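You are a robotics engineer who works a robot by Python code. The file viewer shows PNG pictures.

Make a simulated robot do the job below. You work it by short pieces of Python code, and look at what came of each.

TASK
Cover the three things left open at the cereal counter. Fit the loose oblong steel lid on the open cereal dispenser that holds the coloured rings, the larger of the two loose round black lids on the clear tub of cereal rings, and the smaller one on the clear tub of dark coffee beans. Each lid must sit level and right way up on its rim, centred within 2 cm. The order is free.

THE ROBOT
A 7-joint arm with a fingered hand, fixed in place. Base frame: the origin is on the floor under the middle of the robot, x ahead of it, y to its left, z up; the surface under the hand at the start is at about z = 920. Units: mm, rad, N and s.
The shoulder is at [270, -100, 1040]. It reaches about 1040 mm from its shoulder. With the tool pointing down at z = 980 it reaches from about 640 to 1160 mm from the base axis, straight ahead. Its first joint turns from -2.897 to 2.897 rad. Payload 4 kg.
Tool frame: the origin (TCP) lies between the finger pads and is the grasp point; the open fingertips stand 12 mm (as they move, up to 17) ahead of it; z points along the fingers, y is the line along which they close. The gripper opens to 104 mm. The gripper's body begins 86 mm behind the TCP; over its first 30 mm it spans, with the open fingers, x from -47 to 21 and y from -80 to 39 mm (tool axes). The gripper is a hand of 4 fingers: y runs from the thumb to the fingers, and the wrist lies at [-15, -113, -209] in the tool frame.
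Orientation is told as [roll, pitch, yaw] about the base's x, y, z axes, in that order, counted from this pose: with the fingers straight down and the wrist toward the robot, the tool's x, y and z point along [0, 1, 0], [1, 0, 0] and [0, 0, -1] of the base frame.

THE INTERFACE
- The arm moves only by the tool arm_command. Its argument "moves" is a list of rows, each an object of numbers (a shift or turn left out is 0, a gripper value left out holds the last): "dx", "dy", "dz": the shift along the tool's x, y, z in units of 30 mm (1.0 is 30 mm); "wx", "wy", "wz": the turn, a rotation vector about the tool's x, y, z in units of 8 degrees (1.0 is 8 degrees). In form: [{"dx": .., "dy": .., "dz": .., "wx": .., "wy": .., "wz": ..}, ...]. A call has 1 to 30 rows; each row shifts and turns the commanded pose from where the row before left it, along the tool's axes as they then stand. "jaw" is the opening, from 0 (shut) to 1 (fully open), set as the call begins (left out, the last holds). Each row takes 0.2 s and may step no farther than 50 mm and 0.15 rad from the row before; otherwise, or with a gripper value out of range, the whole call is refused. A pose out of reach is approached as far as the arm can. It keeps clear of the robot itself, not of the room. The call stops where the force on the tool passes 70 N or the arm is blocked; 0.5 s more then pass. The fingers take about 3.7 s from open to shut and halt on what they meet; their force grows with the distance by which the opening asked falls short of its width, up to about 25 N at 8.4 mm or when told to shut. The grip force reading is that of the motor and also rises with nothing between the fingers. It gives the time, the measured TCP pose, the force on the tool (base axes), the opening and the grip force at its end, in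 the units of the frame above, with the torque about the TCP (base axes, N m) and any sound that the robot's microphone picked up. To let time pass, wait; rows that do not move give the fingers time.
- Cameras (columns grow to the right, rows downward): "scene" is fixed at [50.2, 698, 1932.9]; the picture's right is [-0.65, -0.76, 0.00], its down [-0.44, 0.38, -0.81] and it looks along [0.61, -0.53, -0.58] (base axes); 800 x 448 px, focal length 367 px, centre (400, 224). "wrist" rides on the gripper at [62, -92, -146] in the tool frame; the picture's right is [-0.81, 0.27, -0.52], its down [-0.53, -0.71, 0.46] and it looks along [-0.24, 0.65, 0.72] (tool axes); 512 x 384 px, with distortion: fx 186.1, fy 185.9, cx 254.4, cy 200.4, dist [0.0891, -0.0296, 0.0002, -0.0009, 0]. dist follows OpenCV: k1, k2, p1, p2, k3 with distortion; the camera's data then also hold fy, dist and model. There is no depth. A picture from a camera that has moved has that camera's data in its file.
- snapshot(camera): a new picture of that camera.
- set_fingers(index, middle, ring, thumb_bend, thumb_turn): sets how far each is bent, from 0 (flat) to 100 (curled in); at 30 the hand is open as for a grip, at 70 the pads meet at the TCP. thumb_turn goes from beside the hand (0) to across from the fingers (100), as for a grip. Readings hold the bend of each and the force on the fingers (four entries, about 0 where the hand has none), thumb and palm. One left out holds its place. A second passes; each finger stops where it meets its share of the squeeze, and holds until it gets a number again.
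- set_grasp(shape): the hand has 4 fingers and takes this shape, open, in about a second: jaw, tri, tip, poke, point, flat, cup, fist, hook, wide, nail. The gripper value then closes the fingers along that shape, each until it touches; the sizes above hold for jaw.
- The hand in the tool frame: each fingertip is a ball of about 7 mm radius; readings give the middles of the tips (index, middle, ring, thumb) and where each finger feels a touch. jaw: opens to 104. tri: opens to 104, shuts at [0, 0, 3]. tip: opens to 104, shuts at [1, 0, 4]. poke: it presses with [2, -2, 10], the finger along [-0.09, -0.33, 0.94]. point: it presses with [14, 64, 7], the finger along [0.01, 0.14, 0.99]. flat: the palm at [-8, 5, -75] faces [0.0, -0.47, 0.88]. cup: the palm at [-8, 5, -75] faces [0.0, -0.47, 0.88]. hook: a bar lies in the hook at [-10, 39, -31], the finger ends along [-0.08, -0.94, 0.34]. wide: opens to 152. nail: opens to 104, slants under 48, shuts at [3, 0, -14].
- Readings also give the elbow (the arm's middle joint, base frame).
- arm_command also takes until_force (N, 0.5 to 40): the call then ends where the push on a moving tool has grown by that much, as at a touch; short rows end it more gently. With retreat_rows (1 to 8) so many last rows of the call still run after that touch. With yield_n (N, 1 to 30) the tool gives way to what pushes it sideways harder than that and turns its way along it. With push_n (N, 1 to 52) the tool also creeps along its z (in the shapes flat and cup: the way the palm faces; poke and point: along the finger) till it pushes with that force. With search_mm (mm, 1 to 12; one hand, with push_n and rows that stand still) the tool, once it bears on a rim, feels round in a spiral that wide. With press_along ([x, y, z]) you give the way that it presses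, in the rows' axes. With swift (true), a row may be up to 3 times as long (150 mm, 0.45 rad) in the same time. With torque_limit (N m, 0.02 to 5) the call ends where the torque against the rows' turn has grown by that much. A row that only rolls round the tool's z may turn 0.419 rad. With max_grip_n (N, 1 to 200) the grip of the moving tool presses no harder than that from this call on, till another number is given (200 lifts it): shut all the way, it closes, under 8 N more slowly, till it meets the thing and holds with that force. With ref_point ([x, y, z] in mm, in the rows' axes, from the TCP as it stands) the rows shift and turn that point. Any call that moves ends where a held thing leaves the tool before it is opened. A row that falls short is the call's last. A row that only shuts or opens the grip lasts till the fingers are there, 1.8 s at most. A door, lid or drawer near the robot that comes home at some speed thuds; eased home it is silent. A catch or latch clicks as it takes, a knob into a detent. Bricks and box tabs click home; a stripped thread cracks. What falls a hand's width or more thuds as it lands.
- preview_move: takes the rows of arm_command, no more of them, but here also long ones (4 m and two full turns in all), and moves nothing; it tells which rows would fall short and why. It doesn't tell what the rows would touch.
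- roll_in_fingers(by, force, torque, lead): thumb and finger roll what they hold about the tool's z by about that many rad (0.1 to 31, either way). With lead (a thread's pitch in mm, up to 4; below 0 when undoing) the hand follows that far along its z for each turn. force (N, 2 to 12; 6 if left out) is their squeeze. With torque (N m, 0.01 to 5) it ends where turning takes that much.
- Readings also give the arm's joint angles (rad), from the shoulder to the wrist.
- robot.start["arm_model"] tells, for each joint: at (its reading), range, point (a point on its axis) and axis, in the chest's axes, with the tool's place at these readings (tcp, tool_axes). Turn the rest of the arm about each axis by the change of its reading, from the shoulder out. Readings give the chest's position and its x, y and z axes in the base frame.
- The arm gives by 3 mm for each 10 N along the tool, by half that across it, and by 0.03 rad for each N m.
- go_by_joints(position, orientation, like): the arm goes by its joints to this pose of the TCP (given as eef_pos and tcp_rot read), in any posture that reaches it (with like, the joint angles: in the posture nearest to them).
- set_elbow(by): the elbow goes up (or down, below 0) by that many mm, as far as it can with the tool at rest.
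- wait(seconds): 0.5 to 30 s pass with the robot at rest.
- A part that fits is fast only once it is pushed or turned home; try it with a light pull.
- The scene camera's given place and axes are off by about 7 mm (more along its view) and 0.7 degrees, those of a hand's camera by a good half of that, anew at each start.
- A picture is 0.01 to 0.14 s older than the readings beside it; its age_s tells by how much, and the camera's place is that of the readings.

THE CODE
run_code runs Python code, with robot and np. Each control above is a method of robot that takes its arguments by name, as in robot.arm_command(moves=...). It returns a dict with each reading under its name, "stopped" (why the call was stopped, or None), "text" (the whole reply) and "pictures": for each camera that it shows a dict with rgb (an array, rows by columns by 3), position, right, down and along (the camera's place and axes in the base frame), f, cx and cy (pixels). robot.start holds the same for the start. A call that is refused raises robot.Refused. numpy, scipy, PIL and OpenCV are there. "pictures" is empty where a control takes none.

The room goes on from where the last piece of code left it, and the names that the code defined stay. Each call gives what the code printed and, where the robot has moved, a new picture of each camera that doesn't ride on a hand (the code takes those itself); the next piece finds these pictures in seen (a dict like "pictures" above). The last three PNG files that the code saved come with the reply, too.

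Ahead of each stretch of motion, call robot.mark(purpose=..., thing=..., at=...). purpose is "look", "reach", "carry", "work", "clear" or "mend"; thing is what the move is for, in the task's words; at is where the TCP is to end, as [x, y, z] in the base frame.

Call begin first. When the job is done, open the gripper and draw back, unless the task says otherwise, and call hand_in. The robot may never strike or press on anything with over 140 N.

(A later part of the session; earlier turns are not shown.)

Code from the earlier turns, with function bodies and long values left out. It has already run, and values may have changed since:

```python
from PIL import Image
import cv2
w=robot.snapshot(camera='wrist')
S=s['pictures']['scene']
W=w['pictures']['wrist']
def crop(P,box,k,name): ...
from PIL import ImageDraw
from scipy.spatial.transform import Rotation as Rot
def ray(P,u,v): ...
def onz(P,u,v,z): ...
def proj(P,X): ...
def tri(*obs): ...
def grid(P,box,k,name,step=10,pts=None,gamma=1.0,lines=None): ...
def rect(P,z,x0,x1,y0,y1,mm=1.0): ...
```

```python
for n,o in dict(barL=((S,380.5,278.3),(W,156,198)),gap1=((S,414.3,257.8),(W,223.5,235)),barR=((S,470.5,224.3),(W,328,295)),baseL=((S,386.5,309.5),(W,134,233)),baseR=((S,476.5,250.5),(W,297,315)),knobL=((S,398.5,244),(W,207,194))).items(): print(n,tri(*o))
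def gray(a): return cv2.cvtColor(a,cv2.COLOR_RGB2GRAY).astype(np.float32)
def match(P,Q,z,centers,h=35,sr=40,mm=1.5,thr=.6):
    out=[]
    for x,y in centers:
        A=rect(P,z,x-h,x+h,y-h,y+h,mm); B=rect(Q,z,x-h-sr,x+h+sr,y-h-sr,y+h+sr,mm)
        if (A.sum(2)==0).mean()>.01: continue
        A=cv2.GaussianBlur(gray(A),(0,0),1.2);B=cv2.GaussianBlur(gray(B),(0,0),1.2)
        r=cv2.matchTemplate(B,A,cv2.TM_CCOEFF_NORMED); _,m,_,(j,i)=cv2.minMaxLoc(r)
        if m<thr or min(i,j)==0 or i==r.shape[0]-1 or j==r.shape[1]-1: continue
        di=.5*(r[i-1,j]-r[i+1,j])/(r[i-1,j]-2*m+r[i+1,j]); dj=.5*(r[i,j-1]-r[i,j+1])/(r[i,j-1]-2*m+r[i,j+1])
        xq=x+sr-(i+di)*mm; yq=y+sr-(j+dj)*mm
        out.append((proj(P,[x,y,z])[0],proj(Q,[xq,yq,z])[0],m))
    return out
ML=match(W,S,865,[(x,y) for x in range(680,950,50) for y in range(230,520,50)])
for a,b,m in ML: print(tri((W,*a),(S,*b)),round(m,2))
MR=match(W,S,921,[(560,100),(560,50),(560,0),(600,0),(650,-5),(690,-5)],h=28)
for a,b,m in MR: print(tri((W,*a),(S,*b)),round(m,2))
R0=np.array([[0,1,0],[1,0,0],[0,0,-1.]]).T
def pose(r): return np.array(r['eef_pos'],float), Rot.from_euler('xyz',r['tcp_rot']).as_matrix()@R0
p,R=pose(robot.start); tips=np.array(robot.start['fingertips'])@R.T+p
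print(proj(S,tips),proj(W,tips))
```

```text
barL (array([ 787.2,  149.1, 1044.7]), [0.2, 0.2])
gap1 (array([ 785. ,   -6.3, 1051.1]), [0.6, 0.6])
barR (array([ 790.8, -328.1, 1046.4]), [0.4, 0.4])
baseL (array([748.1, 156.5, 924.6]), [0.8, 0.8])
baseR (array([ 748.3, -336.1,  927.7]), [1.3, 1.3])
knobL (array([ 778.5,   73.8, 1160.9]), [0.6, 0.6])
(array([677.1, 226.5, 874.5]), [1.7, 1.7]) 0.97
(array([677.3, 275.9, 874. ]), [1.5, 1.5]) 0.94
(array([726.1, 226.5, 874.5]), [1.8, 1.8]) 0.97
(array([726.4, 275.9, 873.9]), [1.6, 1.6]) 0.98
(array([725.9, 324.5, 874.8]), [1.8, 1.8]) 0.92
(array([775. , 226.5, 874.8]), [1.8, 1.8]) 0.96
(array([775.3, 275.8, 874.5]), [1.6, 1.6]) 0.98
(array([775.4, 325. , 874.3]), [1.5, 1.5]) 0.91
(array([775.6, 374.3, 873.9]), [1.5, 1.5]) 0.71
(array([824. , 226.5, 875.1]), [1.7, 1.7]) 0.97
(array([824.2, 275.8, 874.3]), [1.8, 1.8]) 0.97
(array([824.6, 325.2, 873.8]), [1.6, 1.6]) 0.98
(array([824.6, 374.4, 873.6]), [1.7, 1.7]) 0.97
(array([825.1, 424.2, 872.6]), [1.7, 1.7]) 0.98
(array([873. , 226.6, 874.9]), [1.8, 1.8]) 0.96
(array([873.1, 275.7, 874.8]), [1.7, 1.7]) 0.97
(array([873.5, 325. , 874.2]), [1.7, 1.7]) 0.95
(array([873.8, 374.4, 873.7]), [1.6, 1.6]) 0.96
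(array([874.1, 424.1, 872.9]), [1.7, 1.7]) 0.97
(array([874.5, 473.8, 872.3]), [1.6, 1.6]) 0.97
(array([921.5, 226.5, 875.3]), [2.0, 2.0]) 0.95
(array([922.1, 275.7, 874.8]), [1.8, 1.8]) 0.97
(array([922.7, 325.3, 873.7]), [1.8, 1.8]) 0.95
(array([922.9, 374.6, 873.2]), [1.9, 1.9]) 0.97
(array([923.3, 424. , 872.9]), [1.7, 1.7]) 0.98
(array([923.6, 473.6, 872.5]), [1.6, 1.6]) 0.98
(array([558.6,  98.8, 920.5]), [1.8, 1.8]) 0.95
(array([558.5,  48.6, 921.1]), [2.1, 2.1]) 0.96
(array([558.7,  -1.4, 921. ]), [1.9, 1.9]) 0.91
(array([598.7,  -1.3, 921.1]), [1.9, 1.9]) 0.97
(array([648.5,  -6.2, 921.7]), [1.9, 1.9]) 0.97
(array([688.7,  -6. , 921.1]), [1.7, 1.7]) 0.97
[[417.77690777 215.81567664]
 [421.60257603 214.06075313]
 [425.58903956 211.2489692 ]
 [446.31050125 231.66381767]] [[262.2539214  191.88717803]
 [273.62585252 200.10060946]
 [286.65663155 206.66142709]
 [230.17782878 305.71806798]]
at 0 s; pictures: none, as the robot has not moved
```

```python
from scipy.optimize import least_squares
def fitc(pts):
    pts=np.array(pts)[:,:2]
    r=least_squares(lambda q:np.linalg.norm(pts-q[:2],axis=1)-q[2],[*pts.mean(0),40],loss='soft_l1'); return r.x.round(1),round(float(r.fun.std()),2)
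rimR=[(335,349),(345,350.5),(352,356),(354.5,365),(351,375),(343,381),(333,383),(323,380),(318,368),(320,359),(327,352)]
rimC=[(251,369),(257,364),(264,360.3),(272,359),(280,363),(283,371),(281.5,379),(275,386),(264,390),(256,388),(250.5,379)]
for z in (960,980,1000,1020):
    print(z,fitc([onz(S,*p,z) for p in rimR]),fitc([onz(S,*p,z) for p in rimC]))
print('base',fitc([onz(S,*p,874) for p in [(325,397),(331,403.5),(339,405.5),(348,402),(355,394),(356.5,386)]]),fitc([onz(S,*p,874) for p in [(260,402),(265,408),(272,409.5),(281,406),(288,399),(290,391)]]))
for x in (750,800,900,1000,1050,1100):
    out=[]
    for p in [(315,117),(595,43),(320,170),(0,284)]:
        o,d=ray(S,*p); out.append((o+d*(x-o[0])/d[0]).round(0).tolist())
    print(out)
def Rof(yaw=0,pitch=0,roll=0): # degrees; roll, pitch first then yaw
    return Rot.from_euler('xyz',[roll,pitch,yaw],degrees=True).as_matrix()@R0
def row(p0,Ra,p1,Rb):
    d=Ra.T@(np.array(p1,float)-p0)/30; w=np.degrees(Rot.from_matrix(Ra.T@Rb).as_rotvec())/8
    return dict(zip(['dx','dy','dz','wx','wy','wz'],map(float,[*d,*w])))
def prev(ps,start=None):
    p,R=start or CUR; rows=[]
    for q,Q in ps: rows.append(row(p,R,q,Q)); p,R=np.array(q,float),Q
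    return robot.preview_move(moves=rows)['text']
CUR=pose(robot.start)
for yaw,pitch in [(0,0),(0,-15),(0,-30),(-45,0),(45,0),(-45,-15),(45,-15)]:
    print(yaw,pitch,prev([((680,-90,1520),Rof(yaw,pitch)),((918,-90,1540),Rof(yaw,pitch)),((918,-90,1500),Rof(yaw,pitch))]))
```

```text
960 (array([656.1, 424. ,  55.6]), 1.41) (array([764.6, 591.6,  49. ]), 2.42)
980 (array([643.6, 429.7,  54.4]), 1.38) (array([749.9, 593.8,  48. ]), 2.37)
1000 (array([631.2, 435.3,  53.3]), 1.35) (array([735.2, 596. ,  47. ]), 2.32)
1020 (array([618.7, 440.9,  52.2]), 1.32) (array([720.6, 598.2,  46. ]), 2.26)
base (array([632.5, 434.2,  49.1]), 0.56) (array([745.9, 592.1,  44. ]), 0.32)
[[750.0, 332.0, 1662.0], [750.0, -924.0, 1669.0], [750.0, 338.0, 1538.0], [750.0, 896.0, 1534.0]]
[[800.0, 306.0, 1642.0], [800.0, -1040.0, 1650.0], [800.0, 312.0, 1510.0], [800.0, 910.0, 1505.0]]
[[900.0, 254.0, 1604.0], [900.0, -1271.0, 1612.0], [900.0, 261.0, 1453.0], [900.0, 938.0, 1448.0]]
[[1000.0, 201.0, 1565.0], [1000.0, -1503.0, 1574.0], [1000.0, 209.0, 1397.0], [1000.0, 967.0, 1391.0]]
[[1050.0, 175.0, 1545.0], [1050.0, -1619.0, 1555.0], [1050.0, 183.0, 1368.0], [1050.0, 981.0, 1362.0]]
[[1100.0, 149.0, 1526.0], [1100.0, -1735.0, 1536.0], [1100.0, 158.0, 1340.0], [1100.0, 995.0, 1334.0]]
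0 0 would fall short: row 2, 3 (row 2: the arm is stretched; short by 133.0 mm and 0.0 rad; no clear posture reaches the last pose from here; it does with the tool turned by [0.0, -0.524, 0.0] rad about the base axes)
fingertips at the last pose, as now bent (base frame): [[976.0, -85.0, 1498.0], [977.0, -102.0, 1497.0], [977.0, -119.0, 1501.0], [859.0, -91.0, 1499.0]]
0 -15 would fall short: row 2 (row 2: the arm is stretched; short by 37.0 mm and 0.0 rad; another posture of the arm reaches the last pose)
fingertips at the last pose, as now bent (base frame): [[974.0, -85.0, 1513.0], [976.0, -102.0, 1513.0], [975.0, -119.0, 1516.0], [861.0, -91.0, 1484.0]]
0 -30 every row is in reach
fingertips at the last pose, as now bent (base frame): [[969.0, -85.0, 1528.0], [971.0, -102.0, 1527.0], [969.0, -119.0, 1531.0], [868.0, -91.0, 1470.0]]
-45 0 would fall short: row 2, 3 (row 2: joint 6 at its end (1 is at the shoulder); short by 163.0 mm and 0.0 rad; no clear posture reaches the last pose from here)
fingertips at the last pose, as now bent (base frame): [[963.0, -127.0, 1498.0], [952.0, -140.0, 1497.0], [940.0, -152.0, 1501.0], [876.0, -49.0, 1499.0]]
45 0 would fall short: row 2, 3 (row 2: joint 6 at its end (1 is at the shoulder); short by 179.0 mm and 0.0 rad; no clear posture reaches the last pose from here)
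fingertips at the last pose, as now bent (base frame): [[954.0, -45.0, 1498.0], [967.0, -57.0, 1497.0], [979.0, -69.0, 1501.0], [876.0, -132.0, 1499.0]]
-45 -15 would fall short: row 2, 3 (row 2: the arm is stretched; short by 83.0 mm and 0.0 rad; no clear posture reaches the last pose from here; it does with the tool turned by [-0.017, -0.506, 0.087] rad about the base axes)
fingertips at the last pose, as now bent (base frame): [[962.0, -126.0, 1513.0], [951.0, -139.0, 1513.0], [938.0, -151.0, 1516.0], [878.0, -51.0, 1484.0]]
45 -15 would fall short: row 2, 3 (row 2: the arm is stretched; short by 105.0 mm and 0.0 rad; no clear posture reaches the last pose from here; it does with the tool turned by [0.367, -0.367, 0.0] rad about the base axes)
fingertips at the last pose, as now bent (base frame): [[954.0, -46.0, 1513.0], [966.0, -57.0, 1513.0], [978.0, -70.0, 1516.0], [878.0, -131.0, 1484.0]]
at 0 s; pictures: scene
```

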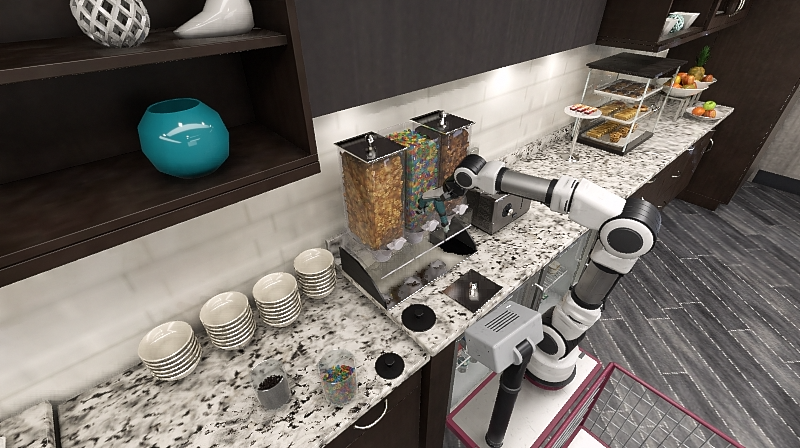

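```python
AM=robot.start['arm_model']; CP=np.array(robot.start['chest position']); CA=np.array(robot.start['chest axes']).T
q0=np.array(AM['at']); PT=np.array(AM['point']); AX=np.array(AM['axis']); AX/=np.linalg.norm(AX,axis=1)[:,None]; RG=np.array(AM['range'])
def fk(q,full=False):
    R=np.eye(3);t=np.zeros(3);pts=[]
    for i in range(7):
        pts.append(CA@(R@PT[i]+t)+CP)
        Ri=Rot.from_rotvec(AX[i]*(q[i]-q0[i])).as_matrix()
        t=R@(PT[i]-Ri@PT[i])+t; R=R@Ri
    p=CA@(R@np.array(AM['tcp'])+t)+CP; Q=CA@R@np.array(AM['tool_axes']).T
    return (p,Q,np.array(pts)) if full else (p,Q)
def ik(p,R,qs=q0):
    def f(q):
        a,B=fk(q); return np.r_[a-p,300*Rot.from_matrix(B.T@R).as_rotvec(),.3*(q-qs)]
    r=least_squares(f,np.clip(qs,RG[:,0]+.03,RG[:,1]-.03),bounds=(RG[:,0]+.02,RG[:,1]-.02))
    return r.x.round(2),round(float(np.linalg.norm(r.fun[:6])),1)
print(fk(q0))
for z in (1500,1525):
  for pitch in (0,-10,-15,-20,-25,-30):
    print(z,pitch,ik(np.array([918,-90,z]),Rof(0,pitch)))
for n,p,y in [('steel',(610,-142,960),-86),('steel',(610,-142,960),94),]:
    for pitch in (0,-25): print(n,y,pitch,ik(np.array(p),Rof(y,pitch)))
for n,p in [('big',(651,96,950)),('rings',(632,434,1030)),('small',(600,260,905)),('coffee',(745,592,1020))]:
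    for y in (20,45,60): print(n,y,ik(np.array(p),Rof(y)))
```

```text
(array([ 682.63404,   18.15684, 1277.03672]), array([[-1.00840000e-04,  1.00000252e+00,  4.00000000e-04],
       [ 1.00000036e+00,  9.89200000e-05,  0.00000000e+00],
       [ 1.40000000e-07,  4.00060000e-04, -1.00000288e+00]]))
1500 0 (array([ 0.02,  0.57,  0.06,  0.2 , -0.05,  1.64,  0.  ]), 42.1)
1500 -10 (array([ 0.02,  0.56,  0.06,  0.2 , -0.04,  1.54,  0.  ]), 10.3)
1500 -15 (array([ 0.09,  0.44,  0.23,  0.47, -0.16,  1.33,  0.03]), 0.0)
1500 -20 (array([ 0.14,  0.31,  0.23,  0.73, -0.12,  1.11,  0.04]), 0.0)
1500 -25 (array([ 0.16,  0.23,  0.23,  0.9 , -0.09,  0.93,  0.04]), 0.0)
1500 -30 (array([ 0.18,  0.17,  0.22,  1.04, -0.07,  0.77,  0.03]), 0.0)
1525 0 (array([ 0.01,  0.55,  0.03,  0.2 , -0.02,  1.63,  0.  ]), 57.9)
1525 -10 (array([ 0.02,  0.54,  0.05,  0.2 , -0.04,  1.53,  0.  ]), 26.1)
1525 -15 (array([ 0.02,  0.54,  0.07,  0.2 , -0.06,  1.47,  0.  ]), 10.0)
1525 -20 (array([ 0.1 ,  0.41,  0.23,  0.48, -0.15,  1.26,  0.03]), 0.0)
1525 -25 (array([ 0.14,  0.29,  0.23,  0.74, -0.12,  1.04,  0.04]), 0.0)
1525 -30 (array([ 0.17,  0.21,  0.23,  0.91, -0.09,  0.86,  0.04]), 0.0)
steel -86 0 (array([-0.09,  0.1 ,  0.14,  2.45, -0.86,  0.92,  2.38]), 0.0)
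steel -86 -25 (array([-0.39,  0.3 ,  0.06,  2.45, -1.05,  1.27,  2.76]), 0.0)
steel 94 0 (array([ 0.77,  0.25,  0.42,  2.26,  0.57,  1.02, -2.39]), 0.0)
steel 94 -25 (array([-1.57, -1.45, -1.48,  2.19, -0.41,  1.08, -1.29]), 0.0)
big 20 (array([ 0.71,  0.32,  1.32,  2.49, -1.83,  0.4 ,  1.86]), 0.0)
big 45 (array([-0.18,  0.13,  0.16,  2.45,  1.68,  0.25, -2.07]), 0.0)
big 60 (array([ 0.86,  0.48,  1.33,  2.4 , -0.47,  0.12, -0.28]), 0.0)
rings 20 (array([-0.92,  0.43,  0.2 ,  1.72, -0.87,  0.67,  1.35]), 0.0)
rings 45 (array([-0.8 ,  0.4 ,  0.24,  1.78, -0.59,  0.4 ,  0.69]), 0.0)
rings 60 (array([-0.57,  0.43,  0.47,  1.77, -0.37,  0.36,  0.2 ]), 0.0)
small 20 (array([-0.28,  0.42,  0.75,  2.33, -1.77,  0.62,  2.17]), 0.0)
small 45 (array([-0.79,  0.31,  0.01,  2.36,  0.08, -0.18, -0.07]), 0.0)
small 60 (array([-0.33,  0.36,  0.45,  2.33, -0.35, -0.14,  0.02]), 0.0)
coffee 20 (array([-1.03,  0.93,  0.03,  0.83, -0.53,  0.92,  0.92]), 0.0)
coffee 45 (array([-0.88,  0.88,  0.21,  0.94, -0.42,  0.72,  0.41]), 0.0)
coffee 60 (array([-0.78,  0.91,  0.37,  0.92, -0.33,  0.71,  0.05]), 0.0)
at 0 s; pictures: none, as the robot has not moved
```

```python
from scipy.interpolate import PchipInterpolator, CubicSpline
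from scipy.spatial.transform import Slerp
PICS=[dict(W,pose=pose(w))]
def show(r):
    print({k:r[k] for k in ['stopped','t','eef_pos','tcp_rot','contact_force','wrist_torque','finger_gap','finger_force','bend','finger forces','fingertips','joint angles','elbow'] if k in r})
def plan(way,step=40,ang=.12,start=None,ease=True):
    p0,Ra=start or CUR
    P=np.array([p0]+[np.array(a,float) for a,_ in way]); Rs=Rot.from_matrix([Ra]+[b for _,b in way])
    seg=np.maximum(np.maximum(np.linalg.norm(np.diff(P,axis=0),axis=1)/step,(Rs[:-1].inv()*Rs[1:]).magnitude()/ang),1e-3)
    s=np.r_[0,np.cumsum(seg)]; f=PchipInterpolator(s,P); g=Slerp(s,Rs)
    n=int(np.ceil(s[-1]+(2 if ease and s[-1]>1.5 else 0)))
    v=np.ones(n)
    if ease and n>=4: v[[0,-1]]=.33; v[[1,-2]]=.7
    t=np.minimum(np.cumsum(v)/v.sum()*s[-1],s[-1])
    return [(f(x),g(x).as_matrix()) for x in t]
def rows_of(ps,start=None):
    p,R=start or CUR; rows=[]
    for q,Q in ps: rows.append(row(p,R,q,Q)); p,R=q,Q
    return rows
def go(way,step=40,ang=.12,ease=True,check=True,**kw):
    global CUR,last
    ps=plan(way,step,ang,ease=ease); rows=rows_of(ps)
    if check:
        t=robot.preview_move(moves=rows)['text']
        if 'every row is in reach' not in t: print(t); raise RuntimeError('reach')
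    last=robot.arm_command(moves=rows,**kw); show(last)
    m=pose(last)
    print('rows',len(rows),'err',(m[0]-ps[-1][0]).round(1),np.degrees(Rot.from_matrix(m[1]@ps[-1][1].T).as_rotvec()).round(2))
    CUR=m if (last['stopped'] or 'push_n' in kw) else ps[-1]
    return last
def snap(name='w.png',k=2,gamma=1):
    r=robot.snapshot(camera='wrist'); P=dict(r['pictures']['wrist'],pose=pose(r),tips=np.array(r['fingertips'])); PICS.append(P)
    grid(P,(0,0,512,384),k,name,step=50,gamma=gamma); return P
robot.mark(purpose='reach',thing='larger round black lid',at=[651,96,950])
r=robot.set_grasp(shape='tri'); show(r)
go([((648,96,1020),Rof(5))],jaw=.6)
W1=snap(gamma=.7)
```

```text
Traceback (most recent call last):
  File "code8", line 4, in <module>
    PICS=[dict(W,pose=pose(w))]
                      ~~~~^^^
  File "code5", line 21, in pose
    def pose(r): return np.array(r['eef_pos'],float), Rot.from_euler('xyz',r['tcp_rot']).as_matrix()@R0
                                 ~^^^^^^^^^^^
KeyError: 'eef_pos'
at 0 s; pictures: none, as the robot has not moved
```

```python
PICS=[dict(W,pose=pose(robot.start),tips=np.array(robot.start['fingertips']))]
def show(r):
    print({k:r[k] for k in ['stopped','t','eef_pos','tcp_rot','contact_force','wrist_torque','finger_gap','finger_force','bend','finger forces','fingertips','joint angles','elbow'] if k in r})
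    ex=[k for k in r if k not in robot.start]
    if ex: print({k:r[k] for k in ex})
def plan(way,step=40,ang=.12,start=None,ease=True):
    p0,Ra=start or CUR
    P=np.array([p0]+[np.array(a,float) for a,_ in way]); Rs=Rot.from_matrix([Ra]+[b for _,b in way])
    seg=np.maximum(np.maximum(np.linalg.norm(np.diff(P,axis=0),axis=1)/step,(Rs[:-1].inv()*Rs[1:]).magnitude()/ang),1e-3)
    s=np.r_[0,np.cumsum(seg)]; f=PchipInterpolator(s,P); g=Slerp(s,Rs)
    n=int(np.ceil(s[-1]+(2 if ease and s[-1]>1.5 else 0)))
    v=np.ones(n)
    if ease and n>=4: v[[0,-1]]=.33; v[[1,-2]]=.7
    t=np.minimum(np.cumsum(v)/v.sum()*s[-1],s[-1])
    return [(f(x),g(x).as_matrix()) for x in t]
def rows_of(ps,start=None):
    p,R=start or CUR; rows=[]
    for q,Q in ps: rows.append(row(p,R,q,Q)); p,R=q,Q
    return rows
def go(way,step=40,ang=.12,ease=True,check=True,**kw):
    global CUR,last
    ps=plan(way,step,ang,ease=ease); rows=rows_of(ps)
    if check:
        t=robot.preview_move(moves=rows)['text']
        if 'every row is in reach' not in t: print(t); raise RuntimeError('reach')
    last=robot.arm_command(moves=rows,**kw); show(last)
    m=pose(last)
    print('rows',len(rows),'err',(m[0]-ps[-1][0]).round(1),np.degrees(Rot.from_matrix(m[1]@ps[-1][1].T).as_rotvec()).round(2))
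    CUR=m if (last['stopped'] or 'push_n' in kw) else ps[-1]
    return last
def snap(name='w.png',k=2,gamma=1):
    r=robot.snapshot(camera='wrist'); P=dict(r['pictures']['wrist'],pose=pose(last),tips=np.array(last['fingertips'])); PICS.append(P)
    grid(P,(0,0,512,384),k,name,step=50,gamma=gamma); return P
robot.mark(purpose='reach',thing='larger round black lid',at=[651,96,950])
last=robot.set_grasp(shape='tri'); show(last)
go([((648,96,1020),Rof(5))],jaw=.6)
W1=snap(gamma=.7)
```

```text
{'stopped': None, 't': 0.9, 'eef_pos': [682.4, 19.0, 1276.2], 'tcp_rot': [0.001, 0.002, 0.0], 'contact_force': [0.2, 0.5, -0.3], 'wrist_torque': [-0.02, 0.0, -0.01], 'finger_gap': 102.1, 'finger_force': 0.1, 'bend': [31.0, 30.0, 92.0, 30.0, 97.0], 'finger forces': [0.1, 0.0, 0.0, 0.0, 0.1, 0.0], 'fingertips': [[8.5, 57.8, 3.2], [-9.2, 59.1, 3.6], [-24.9, -7.2, -49.9], [-0.2, -59.6, 1.9]], 'joint angles': [0.023, -0.25, 0.271, 1.848, -0.113, 0.909, 0.302], 'elbow': [204.3, -90.4, 1461.6]}
{'stopped': None, 't': 4.0, 'eef_pos': [649.0, 96.4, 1019.3], 'tcp_rot': [-0.001, 0.0, 0.089], 'contact_force': [0.6, -0.5, -0.4], 'wrist_torque': [0.04, 0.0, 0.01], 'finger_gap': 61.9, 'finger_force': 0.1, 'bend': [46.0, 46.0, 95.0, 46.0, 100.0], 'finger forces': [0.0, 0.0, 0.1, 0.1, 0.1, 0.0], 'fingertips': [[9.0, 38.7, 3.5], [-9.3, 37.9, 3.8], [-24.3, -8.0, -54.3], [-0.1, -39.3, 3.0]], 'joint angles': [0.274, -0.073, 0.82, 2.395, -0.838, 0.305, 1.216], 'elbow': [276.6, -71.8, 1463.6]}
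{"joints allow a turn about the tool's z of": [3.142, 0.0]}
rows 9 err [ 1.   0.4 -0.7] [-0.06 -0.01  0.1 ]
at 4 s; pictures: scene, w.png
```

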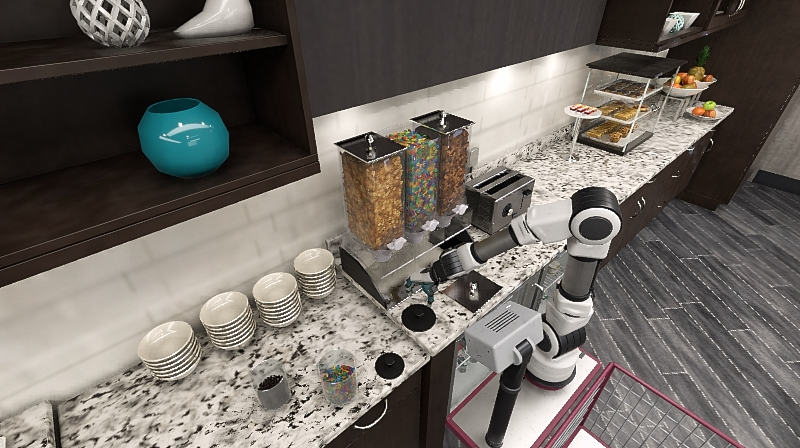

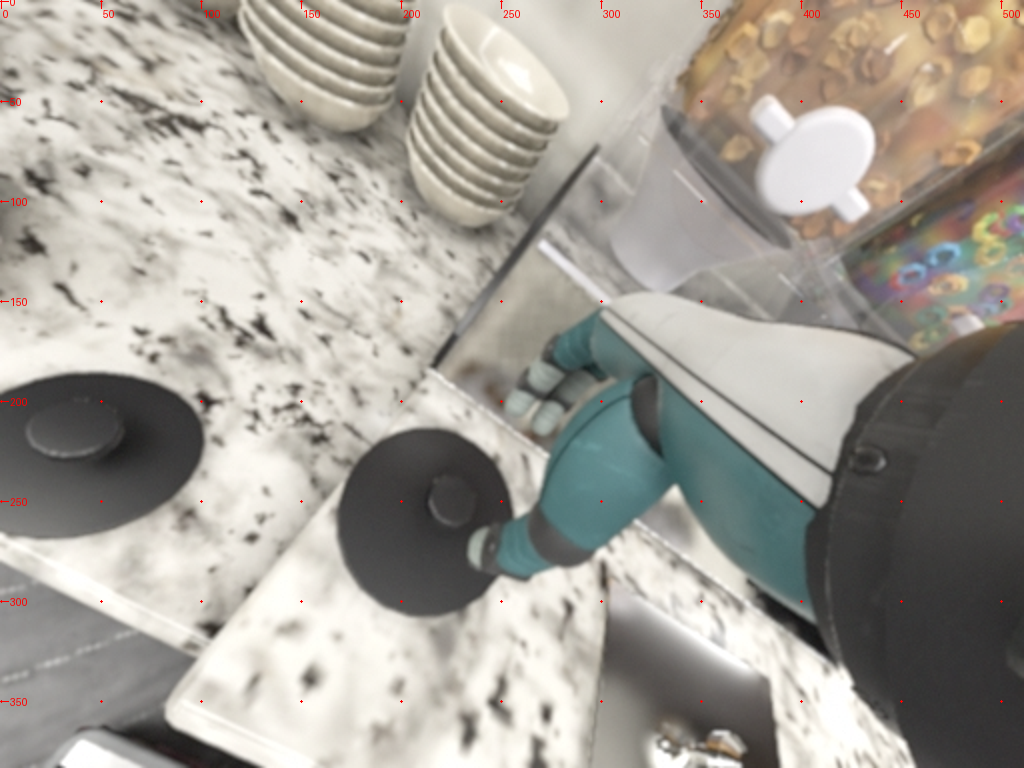

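```python
print(last['text'])
def avg(P,cam='wrist',n=6):
    P['rgb']=np.mean([robot.snapshot(camera=cam)['pictures'][cam]['rgb'].astype(float) for _ in range(n)],0).round().astype(np.uint8); return P
avg(W1)
def stretch(P,lo,hi): return dict(P,rgb=np.clip((P['rgb'].astype(float)-lo)*255/(hi-lo),0,255).astype(np.uint8))
tp=W1['tips']@W1['pose'][1].T+W1['pose'][0]
grid(stretch(W1,0,130),(160,185,290,315),8,'a.png',pts=tp)
grid(stretch(W1,0,130),(0,175,120,280),8,'b.png')
grid(W1,(285,280,405,384),9,'c.png')
```

```text
t: 4.0
eef_pos: [649.0, 96.4, 1019.3]
tcp_rot: [-0.001, 0.0, 0.089]
contact_force: [0.6, -0.5, -0.4]
wrist_torque: [0.04, 0.0, 0.01]
finger_gap: 61.9
finger_force: 0.1
shape: tri
bend: [46.0, 46.0, 95.0, 46.0, 100.0]
finger forces: [0.0, 0.0, 0.1, 0.1, 0.1, 0.0]
fingertips: [[9.0, 38.7, 3.5], [-9.3, 37.9, 3.8], [-24.3, -8.0, -54.3], [-0.1, -39.3, 3.0]]
joint angles: [0.274, -0.073, 0.82, 2.395, -0.838, 0.305, 1.216]
elbow: [276.6, -71.8, 1463.6]
joints allow a turn about the tool's z of: [3.142, 0.0]
chest position: [271.6, -1.1, 1039.0]
chest axes: [[1.0, 0.0, -0.0014], [0.0, 1.0, 0.0004], [0.0014, -0.0004, 1.0]]
at 4 s; pictures: a.png, b.png, c.png
```

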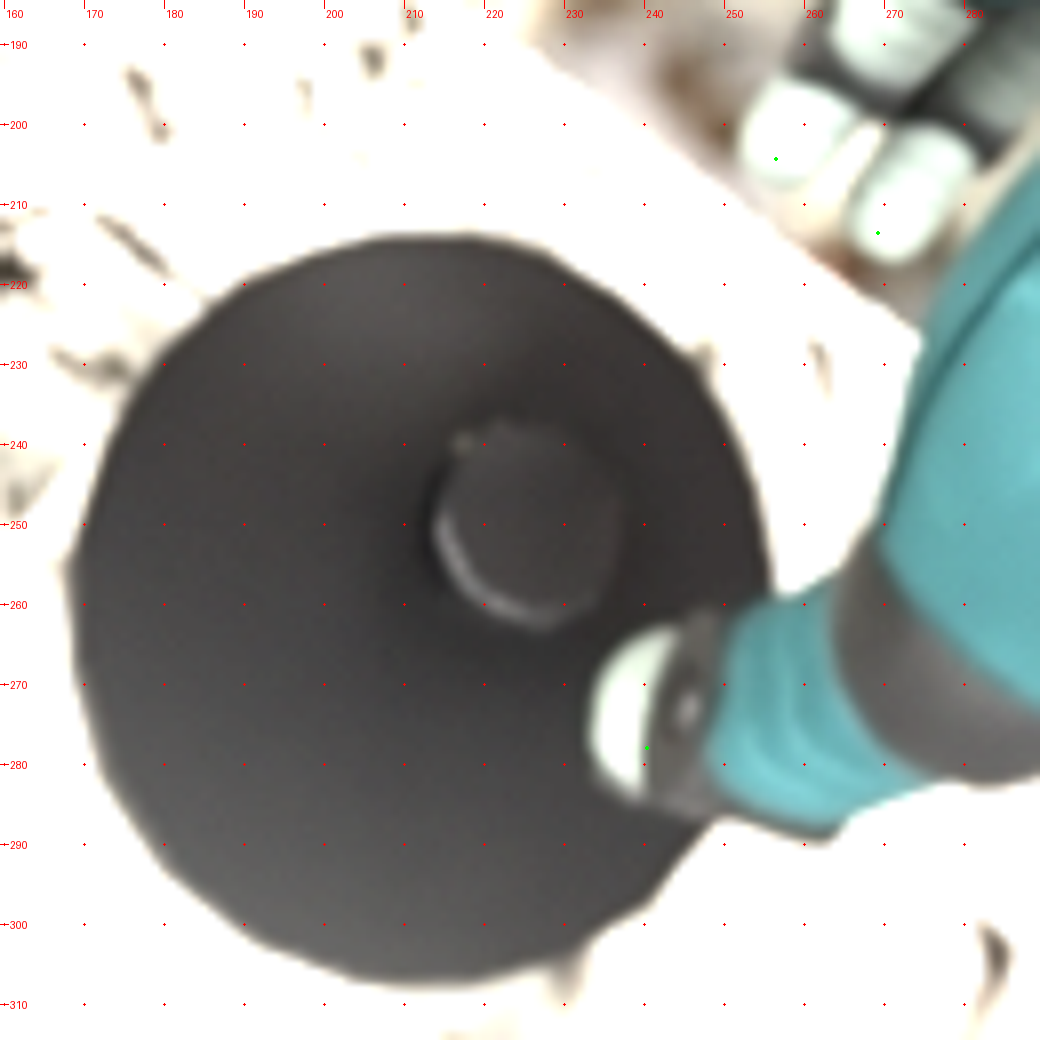

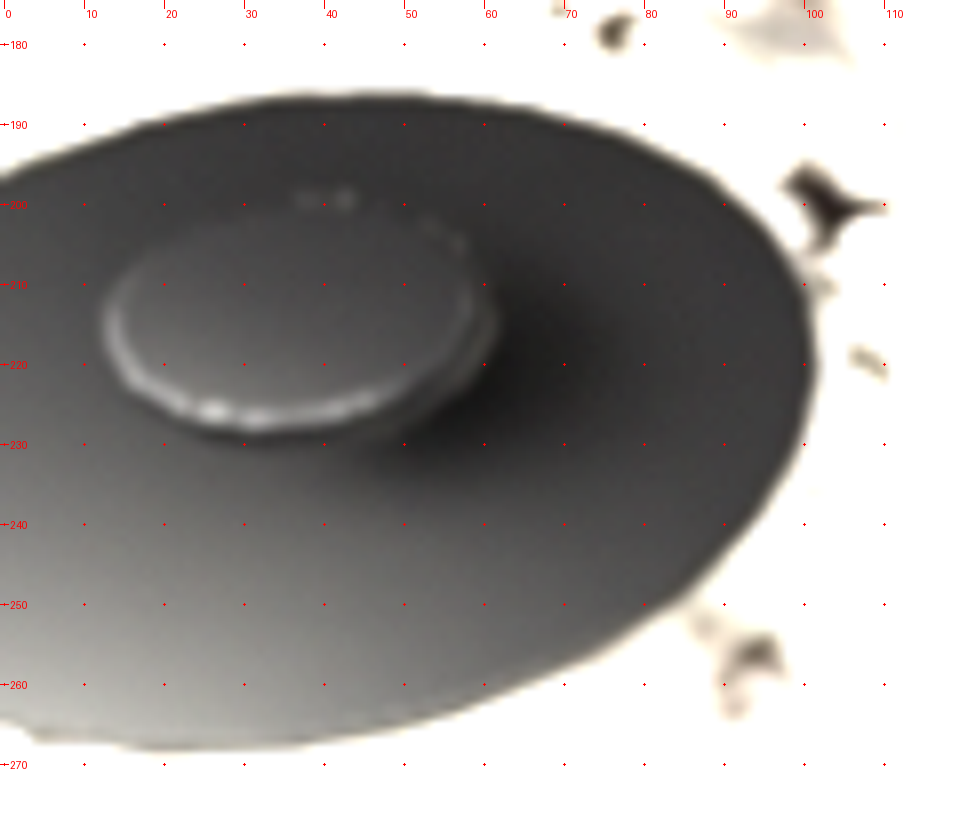

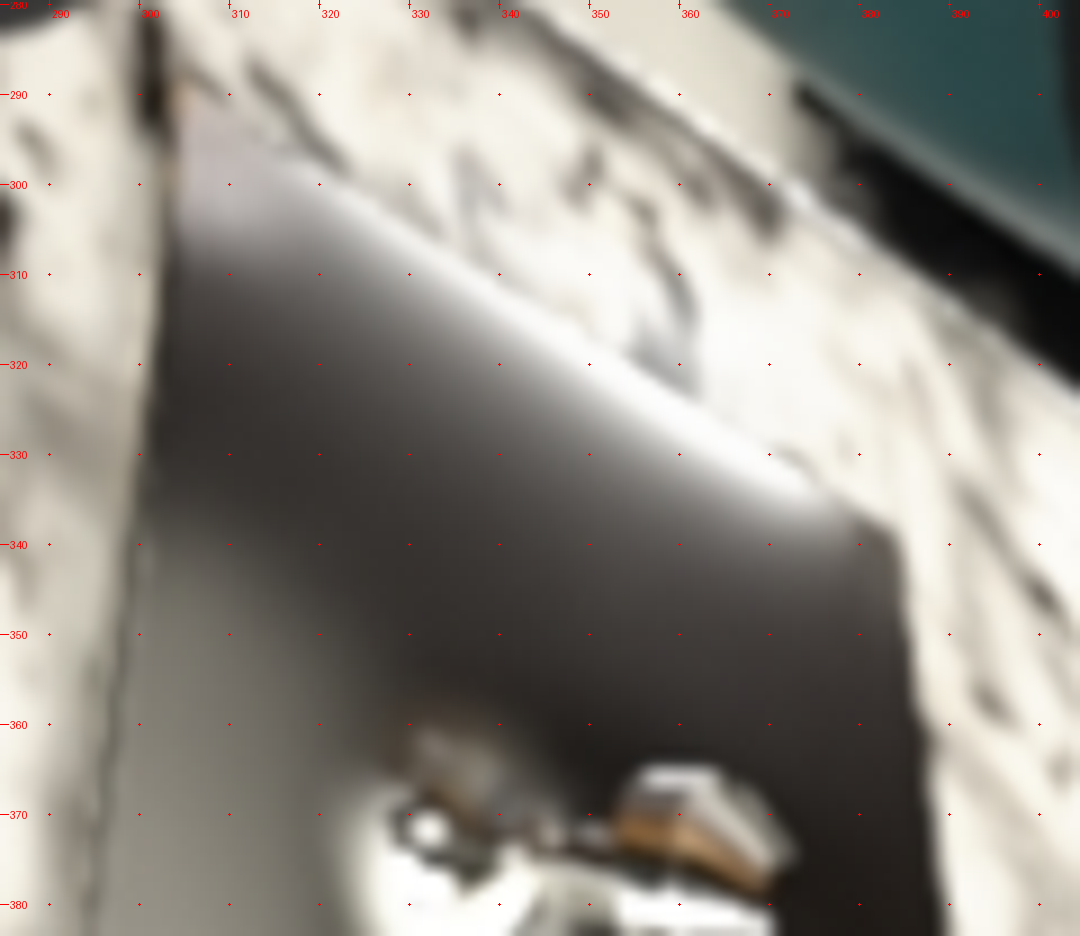

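```python
S0=S
def corr(P,x):
    B=np.c_[P['right'],P['down'],P['along']]; B2=B@Rot.from_rotvec(x[3:6]).as_matrix()
    return dict(P,position=P['position']+B@x[:3],right=B2[:,0],down=B2[:,1],along=B2[:,2])
XW=np.zeros(6);XS=np.zeros(6);ZL,ZR=874.,921.
def C(P): return corr(P,XW if 'dist' in P else XS)
def rays(P,uv):
    uv=np.array(uv,float)
    if 'dist' in P:
        K=np.array([[P['f'],0,P['cx']],[0,P['fy'],P['cy']],[0,0,1]])
        xy=cv2.undistortPointsIter(uv[:,None,:].copy(),K,np.array(P['dist'],float),None,None,(3,100,1e-9))[:,0]
    else: xy=(uv-[P['cx'],P['cy']])/P['f']
    return xy[:,:1]*P['right']+xy[:,1:]*P['down']+P['along']
def onzs(P,uv,z):
    d=rays(P,uv); return P['position']+d*((z-P['position'][2])/d[:,2:])
MS=[]
def addm(P,Q,side,cs,thr=.9,**k):
    m=match(C(P),C(Q),ZL if side=='L' else ZR,cs,sr=18,thr=thr,**k)
    if m: MS.append((P,Q,side,np.array([a for a,b,_ in m]),np.array([b for a,b,_ in m])))
    print(side,len(m))
LC=[(x,y) for x in range(690,950,50) for y in range(240,560,50)]
RC=[(560,110),(560,60),(560,10),(600,0),(650,-5),(700,-5),(560,-20)]
for P,Q in [(W1,PICS[0]),(W1,S0),(PICS[0],S0)]:
    addm(P,Q,'L',LC); addm(P,Q,'R',RC,h=26)
TIPOBS=[(W1,0,(258.3,201.8)),(W1,1,(271.3,211.3))]
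def ba():
    global XW,XS,ZL,ZR
    def f(x):
        r=[x[:3]/2.5,x[3:6]/.005,x[6:9]/[5,5,9],x[9:12]/.009]
        c=lambda P:corr(P,x[:6] if 'dist' in P else x[6:12])
        for P,Q,s,a,b in MS:
            r.append((proj(c(Q),onzs(c(P),a,x[12] if s=='L' else x[13]))-b).ravel()/.7)
        for P,i,uv in TIPOBS:
            r.append((proj(c(P),P['pose'][1]@P['tips'][i]+P['pose'][0])[0]-uv)/1.2)
        return np.concatenate(r)
    r=least_squares(f,np.r_[XW,XS,ZL,ZR],loss='soft_l1',x_scale=np.r_[[1]*3,[.002]*3,[1]*3,[.002]*3,1,1])
    XW,XS,ZL,ZR=r.x[:6],r.x[6:12],r.x[12],r.x[13]
    print('XW',XW.round(4),'XS',XS.round(4),ZL,ZR,'rms',r.fun[12:].std())
np.set_printoptions(suppress=True)
ba()
def circ(obs,z0):
    def f(q): return np.concatenate([np.linalg.norm(onzs(C(P),uv,q[2])[:,:2]-q[:2],axis=1)-q[3] for P,uv in obs])
    c=onzs(C(obs[0][0]),obs[0][1],z0).mean(0)
    r=least_squares(f,[c[0],c[1],z0,30],loss='soft_l1'); return r.x.round(1),round(float(r.fun.std()),2)
def edge(P,c,z,r0,r1,angs):
    g=gray(P['rgb']);out=[]
    for a in np.radians(angs):
        rr=np.arange(r0,r1,.25); uv=proj(C(P),np.c_[c[0]+rr*np.cos(a),c[1]+rr*np.sin(a),np.full(len(rr),z)]).astype(np.float32)
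        if uv.min()<1 or uv[:,0].max()>g.shape[1]-2 or uv[:,1].max()>g.shape[0]-2: continue
        v=cv2.remap(g,uv[None,:,0],uv[None,:,1],cv2.INTER_LINEAR)[0]
        if v[-1]-v[0]<90: continue
        out.append(uv[np.argmax(v>(v[0]+v[-1])/2)])
    return np.array(out)
A=np.arange(0,360,10)
print('big',circ([(P,edge(P,(651,96),928,50,66,A)) for P in (W1,PICS[0],S0)],928))
print('small',circ([(P,edge(P,(596,270),882,34,56,A)) for P in (W1,PICS[0],S0)],882))
kb=[(214,250),(216.5,257),(222,261.5),(228,263),(234,260),(237.5,250),(235,242),(229,238),(222,237.5),(217,240)]
kb0=[(120,286),(122,291),(128,293.3),(136,290),(140,282),(136,275.5),(129,276),(122,281)]
print('bigknob',circ([(W1,kb),(PICS[0],kb0),(S0,[(414,311),(416,314.5),(419.5,315.3),(422.8,312),(421.5,308.5),(417,307.8)])],954))
ks=[(13,215),(16,222.5),(26,226.5),(33,227.5),(45,225),(54,220),(58.5,212),(56.5,205),(52,202),(42,199),(36,199),(22,204)]
for z in (900,905,910): print('smallknob',z,fitc(onzs(C(W1),ks,z)))
for z in (948,952,956): print('bigknob',z,fitc(onzs(C(W1),kb,z)))
```

```text
L 25
R 2
L 28
R 2
L 24
R 6
XW [-0.7307  2.1886 -0.5157 -0.0008 -0.0065  0.0105] XS [-0.004   0.1535 -0.8219 -0.0019 -0.0015  0.0101] 875.5305969838685 921.1972759610566 rms 0.14040065845485852
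big (array([651. , 100.9, 925.2,  60.2]), 0.84)
small (array([598. , 277.6, 878.2,  47.9]), 0.94)
bigknob (array([650.4, 100.9, 952.5,  15.7]), 0.63)
smallknob 900 (array([599.3, 280.8,  15.5]), 0.31)
smallknob 905 (array([598.3, 278.3,  15.2]), 0.3)
smallknob 910 (array([597.4, 275.9,  14.9]), 0.3)
bigknob 948 (array([652.3, 100.1,  15.9]), 0.32)
bigknob 952 (array([650.4, 101. ,  15.6]), 0.31)
bigknob 956 (array([648.5, 101.9,  15.3]), 0.3)
at 4 s; pictures: none, as the robot has not moved
```

```python
robot.mark(purpose='reach',thing='larger round black lid',at=[650.5,100.7,949])
go([((650.3,100.5,949),Rof(5))],step=25,jaw=.5)
last=robot.arm_command(moves=[{}],jaw=0,max_grip_n=12); show(last)
W2=snap(gamma=.7)
```

```text
{'stopped': None, 't': 5.5, 'eef_pos': [651.5, 102.8, 958.6], 'tcp_rot': [0.006, 0.022, 0.091], 'contact_force': [-2.8, -0.2, 35.6], 'wrist_torque': [-0.2, 1.29, -0.02], 'finger_gap': 53.2, 'finger_force': 0.0, 'bend': [50.0, 51.0, 95.0, 50.0, 100.0], 'finger forces': [0.1, 0.0, 0.0, 0.0, 39.6, 0.0], 'fingertips': [[8.8, 32.7, 3.7], [-9.1, 33.5, 4.6], [-24.3, -8.0, -54.3], [-2.2, -36.3, 2.4]], 'joint angles': [0.25, 0.143, 0.874, 2.445, -1.511, 0.389, 1.887], 'elbow': [359.6, -92.1, 1453.1]}
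{'touch': [None, None, None, [-1.8, -35.8, 9.0]], "joints allow a turn about the tool's z of": [3.665, -3.491]}
rows 5 err [1.2 2.3 9.6] [0.23 1.29 0.21]
{'stopped': None, 't': 10.7, 'eef_pos': [647.9, 103.4, 957.4], 'tcp_rot': [0.005, 0.024, 0.093], 'contact_force': [-11.1, -0.6, 35.2], 'wrist_torque': [-0.23, 1.24, -0.07], 'finger_gap': 17.0, 'finger_force': 12.2, 'bend': [73.0, 72.0, 100.0, 58.0, 100.0], 'finger forces': [0.0, 0.1, 0.0, 0.1, 43.5, 0.1], 'fingertips': [[5.9, -2.5, 0.8], [-8.1, -0.4, 0.9], [-25.5, -4.6, -65.8], [-2.9, -33.6, 1.6]], 'joint angles': [0.248, 0.143, 0.876, 2.447, -1.506, 0.389, 1.887], 'elbow': [363.0, -88.0, 1455.1]}
{'mean force': [-6.7, -1.02, 35.58], 'touch': [None, None, None, [-3.7, -33.1, 8.2]], "joints allow a turn about the tool's z of": [3.665, -3.491]}
at 11 s; pictures: scene, w.png
```

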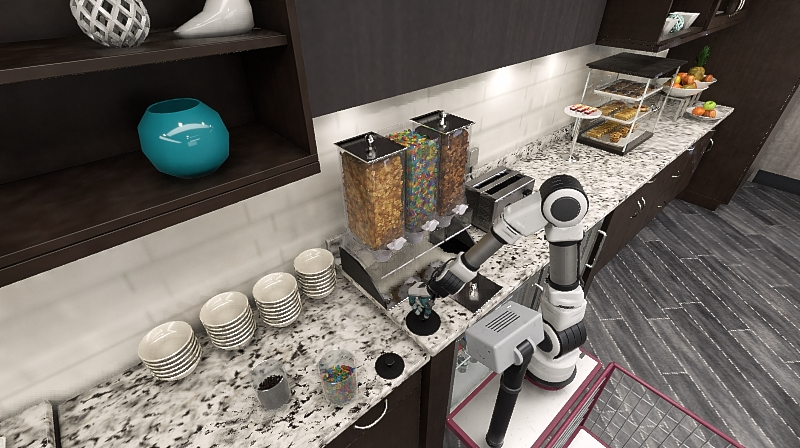

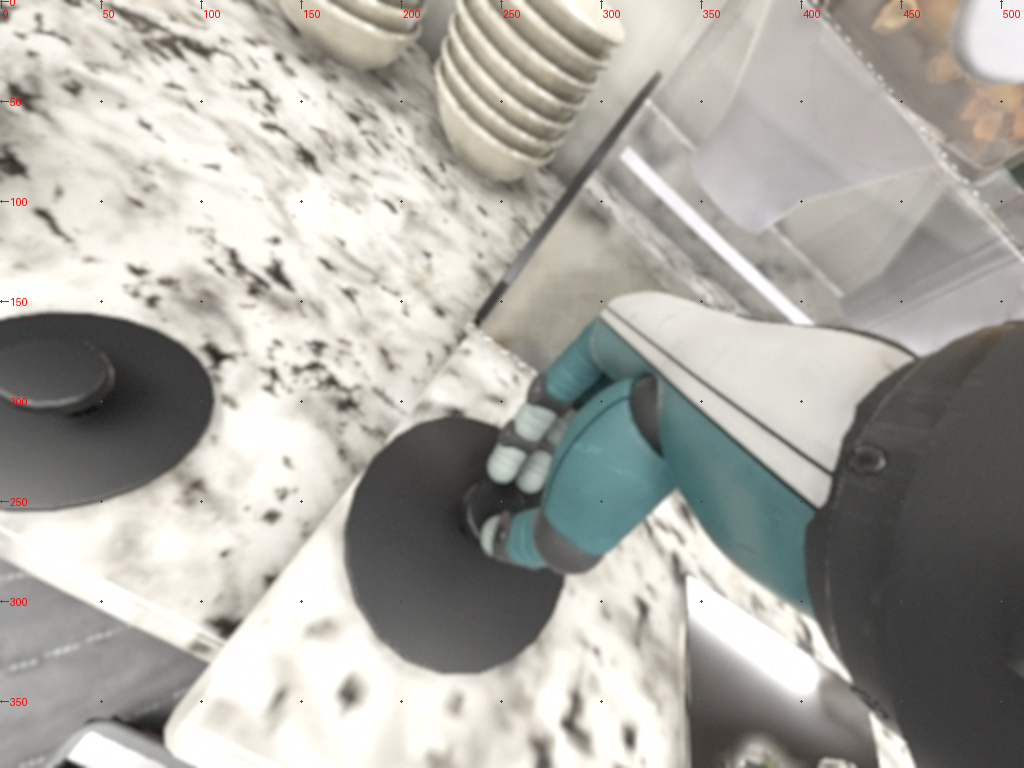

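```python
S2=seen['scene']; avg(W2)
tp=W2['tips']@W2['pose'][1].T+W2['pose'][0]; print(tp)
grid(stretch(C(W2),0,160),(160,185,310,345),7,'a.png',pts=tp)
grid(C(S2),(380,255,520,345),10,'b.png',gamma=.6,pts=tp)
print('big',circ([(P,edge(P,(625,100),928,45,75,A)) for P in (W2,S2)],928))
print('small',circ([(P,edge(P,(596,277),882,34,56,A)) for P in (W2,S2)],882))
```

```text
[[ 644.84483622  109.04459787  956.68972601]
 [ 648.23115851   95.30035291  956.46938134]
 [ 647.28896213   77.40222913 1023.1631549 ]
 [ 614.68482176   97.39753658  956.5923076 ]]
big (array([629. ,  99.6, 923.7,  61.2]), 2.1)
small (array([597.8, 277.6, 878.1,  48.1]), 0.92)
at 14 s; pictures: a.png, b.png
```

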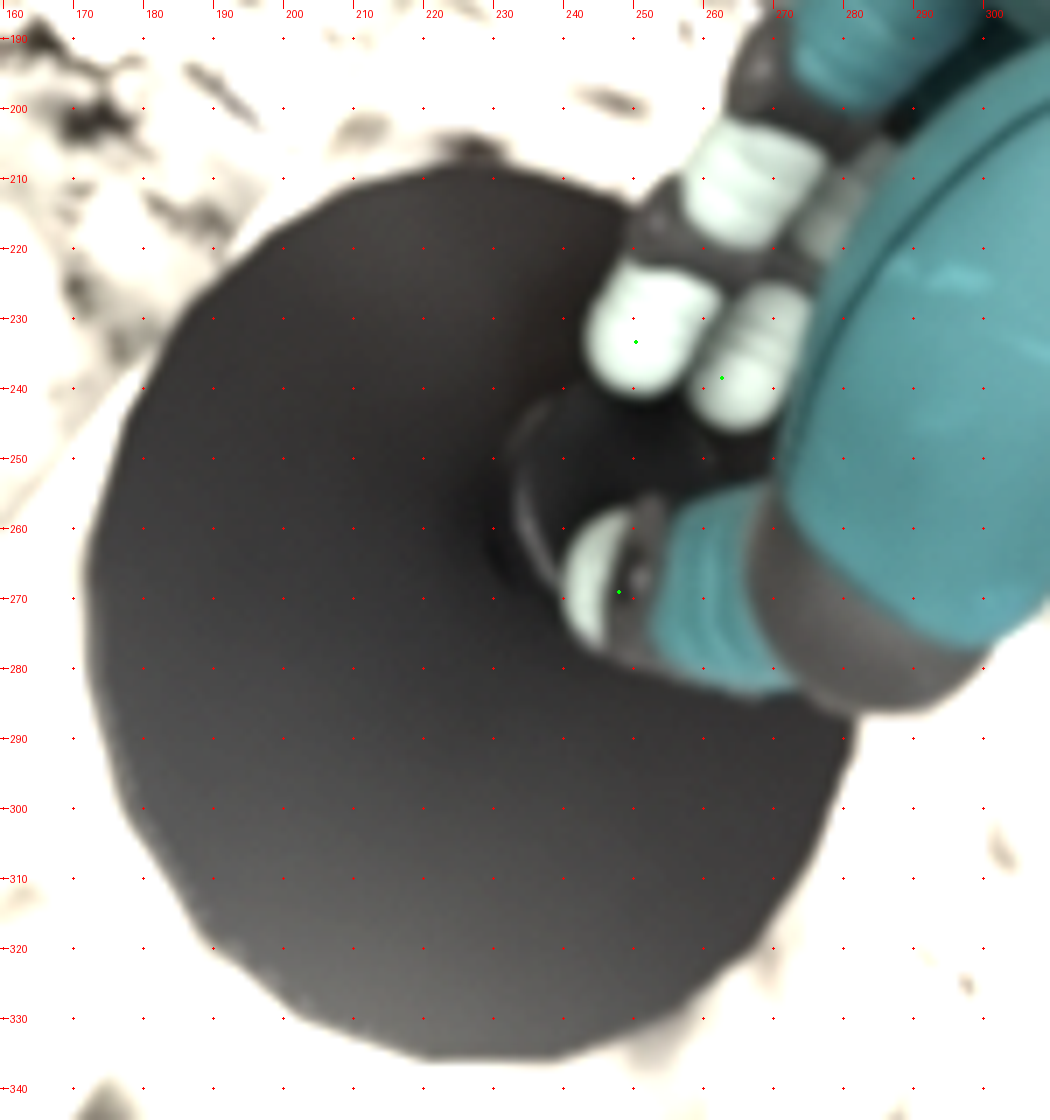

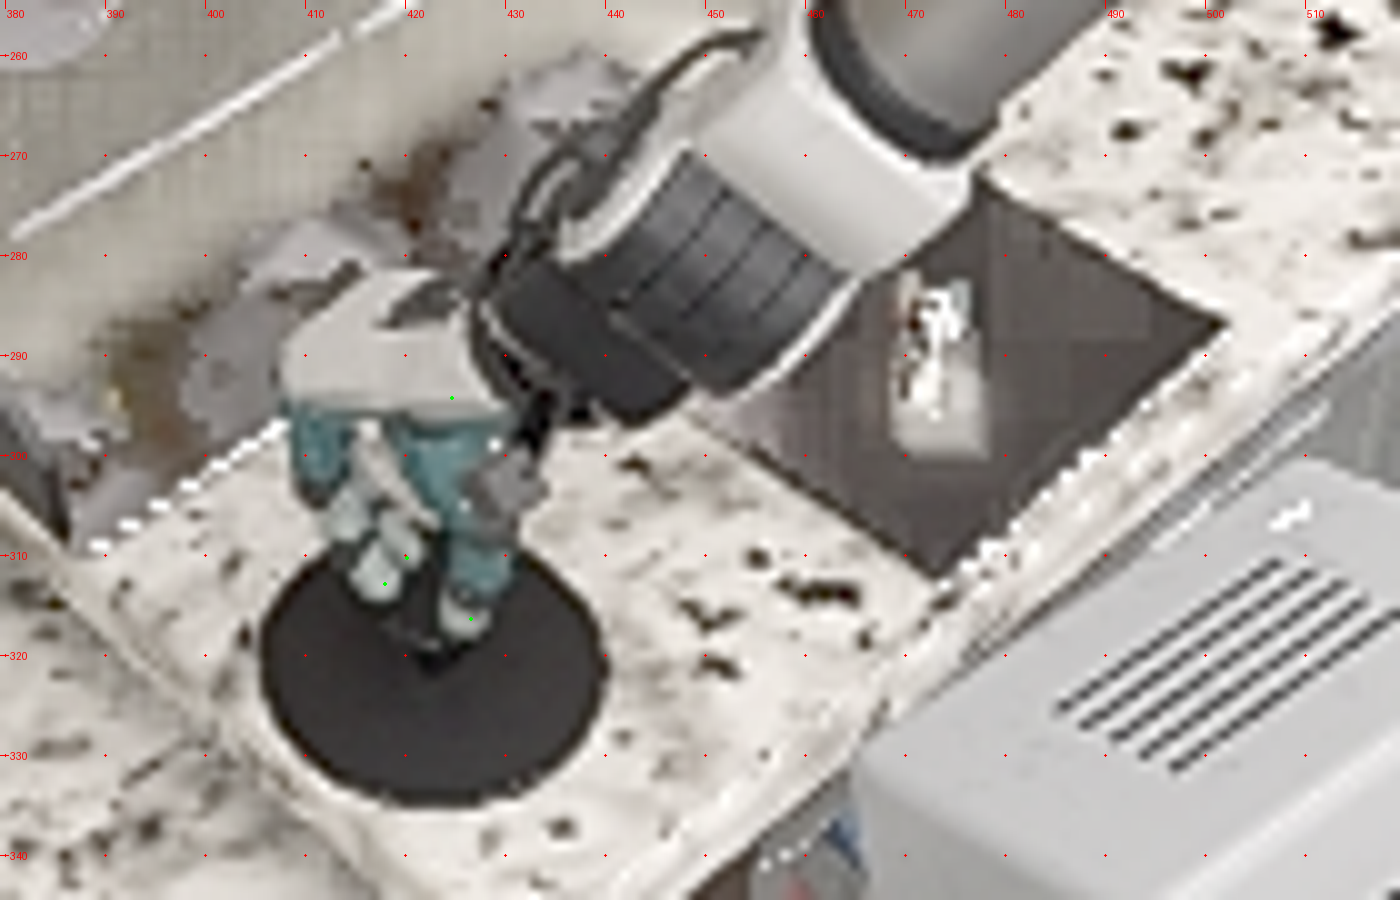

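```python
robot.mark(purpose='mend',thing='larger round black lid',at=[628,100,947])
go([((650.3,100.5,968),Rof(5)),((628,100,972),Rof(5))],step=10,ease=False,jaw=.6)
W3=snap(gamma=.7); S3=robot.snapshot(camera='scene')['pictures']['scene']
print('big',circ([(P,edge(P,(628,100),926,50,70,A)) for P in (W3,S3)],928))
print(fitc(onzs(C(W3),edge(W3,(628,100),926,50,70,np.arange(20,260,8)),925.2)))
```

```text
{'stopped': None, 't': 16.2, 'eef_pos': [628.3, 99.1, 970.9], 'tcp_rot': [-0.001, 0.0, 0.086], 'contact_force': [-0.8, -0.1, 0.8], 'wrist_torque': [-0.05, -0.03, 0.0], 'finger_gap': 60.9, 'finger_force': 0.1, 'bend': [46.0, 46.0, 95.0, 47.0, 100.0], 'finger forces': [0.0, 0.0, 0.0, 0.1, 0.0, 0.0], 'fingertips': [[9.1, 37.9, 4.6], [-8.4, 38.6, 3.5], [-24.5, -6.9, -55.7], [-0.5, -40.0, 2.6]], 'joint angles': [0.255, 0.03, 0.887, 2.496, -1.429, 0.34, 1.857], 'elbow': [311.9, -78.1, 1463.3]}
{"joints allow a turn about the tool's z of": [3.142, -0.175]}
rows 5 err [ 0.3 -0.9 -1.1] [-0.06 -0.   -0.07]
big (array([637.8, 100.7, 923.8,  61.3]), 2.51)
(array([637.3, 100.9,  61.1]), 1.04)
at 16 s; pictures: scene, w.png
```

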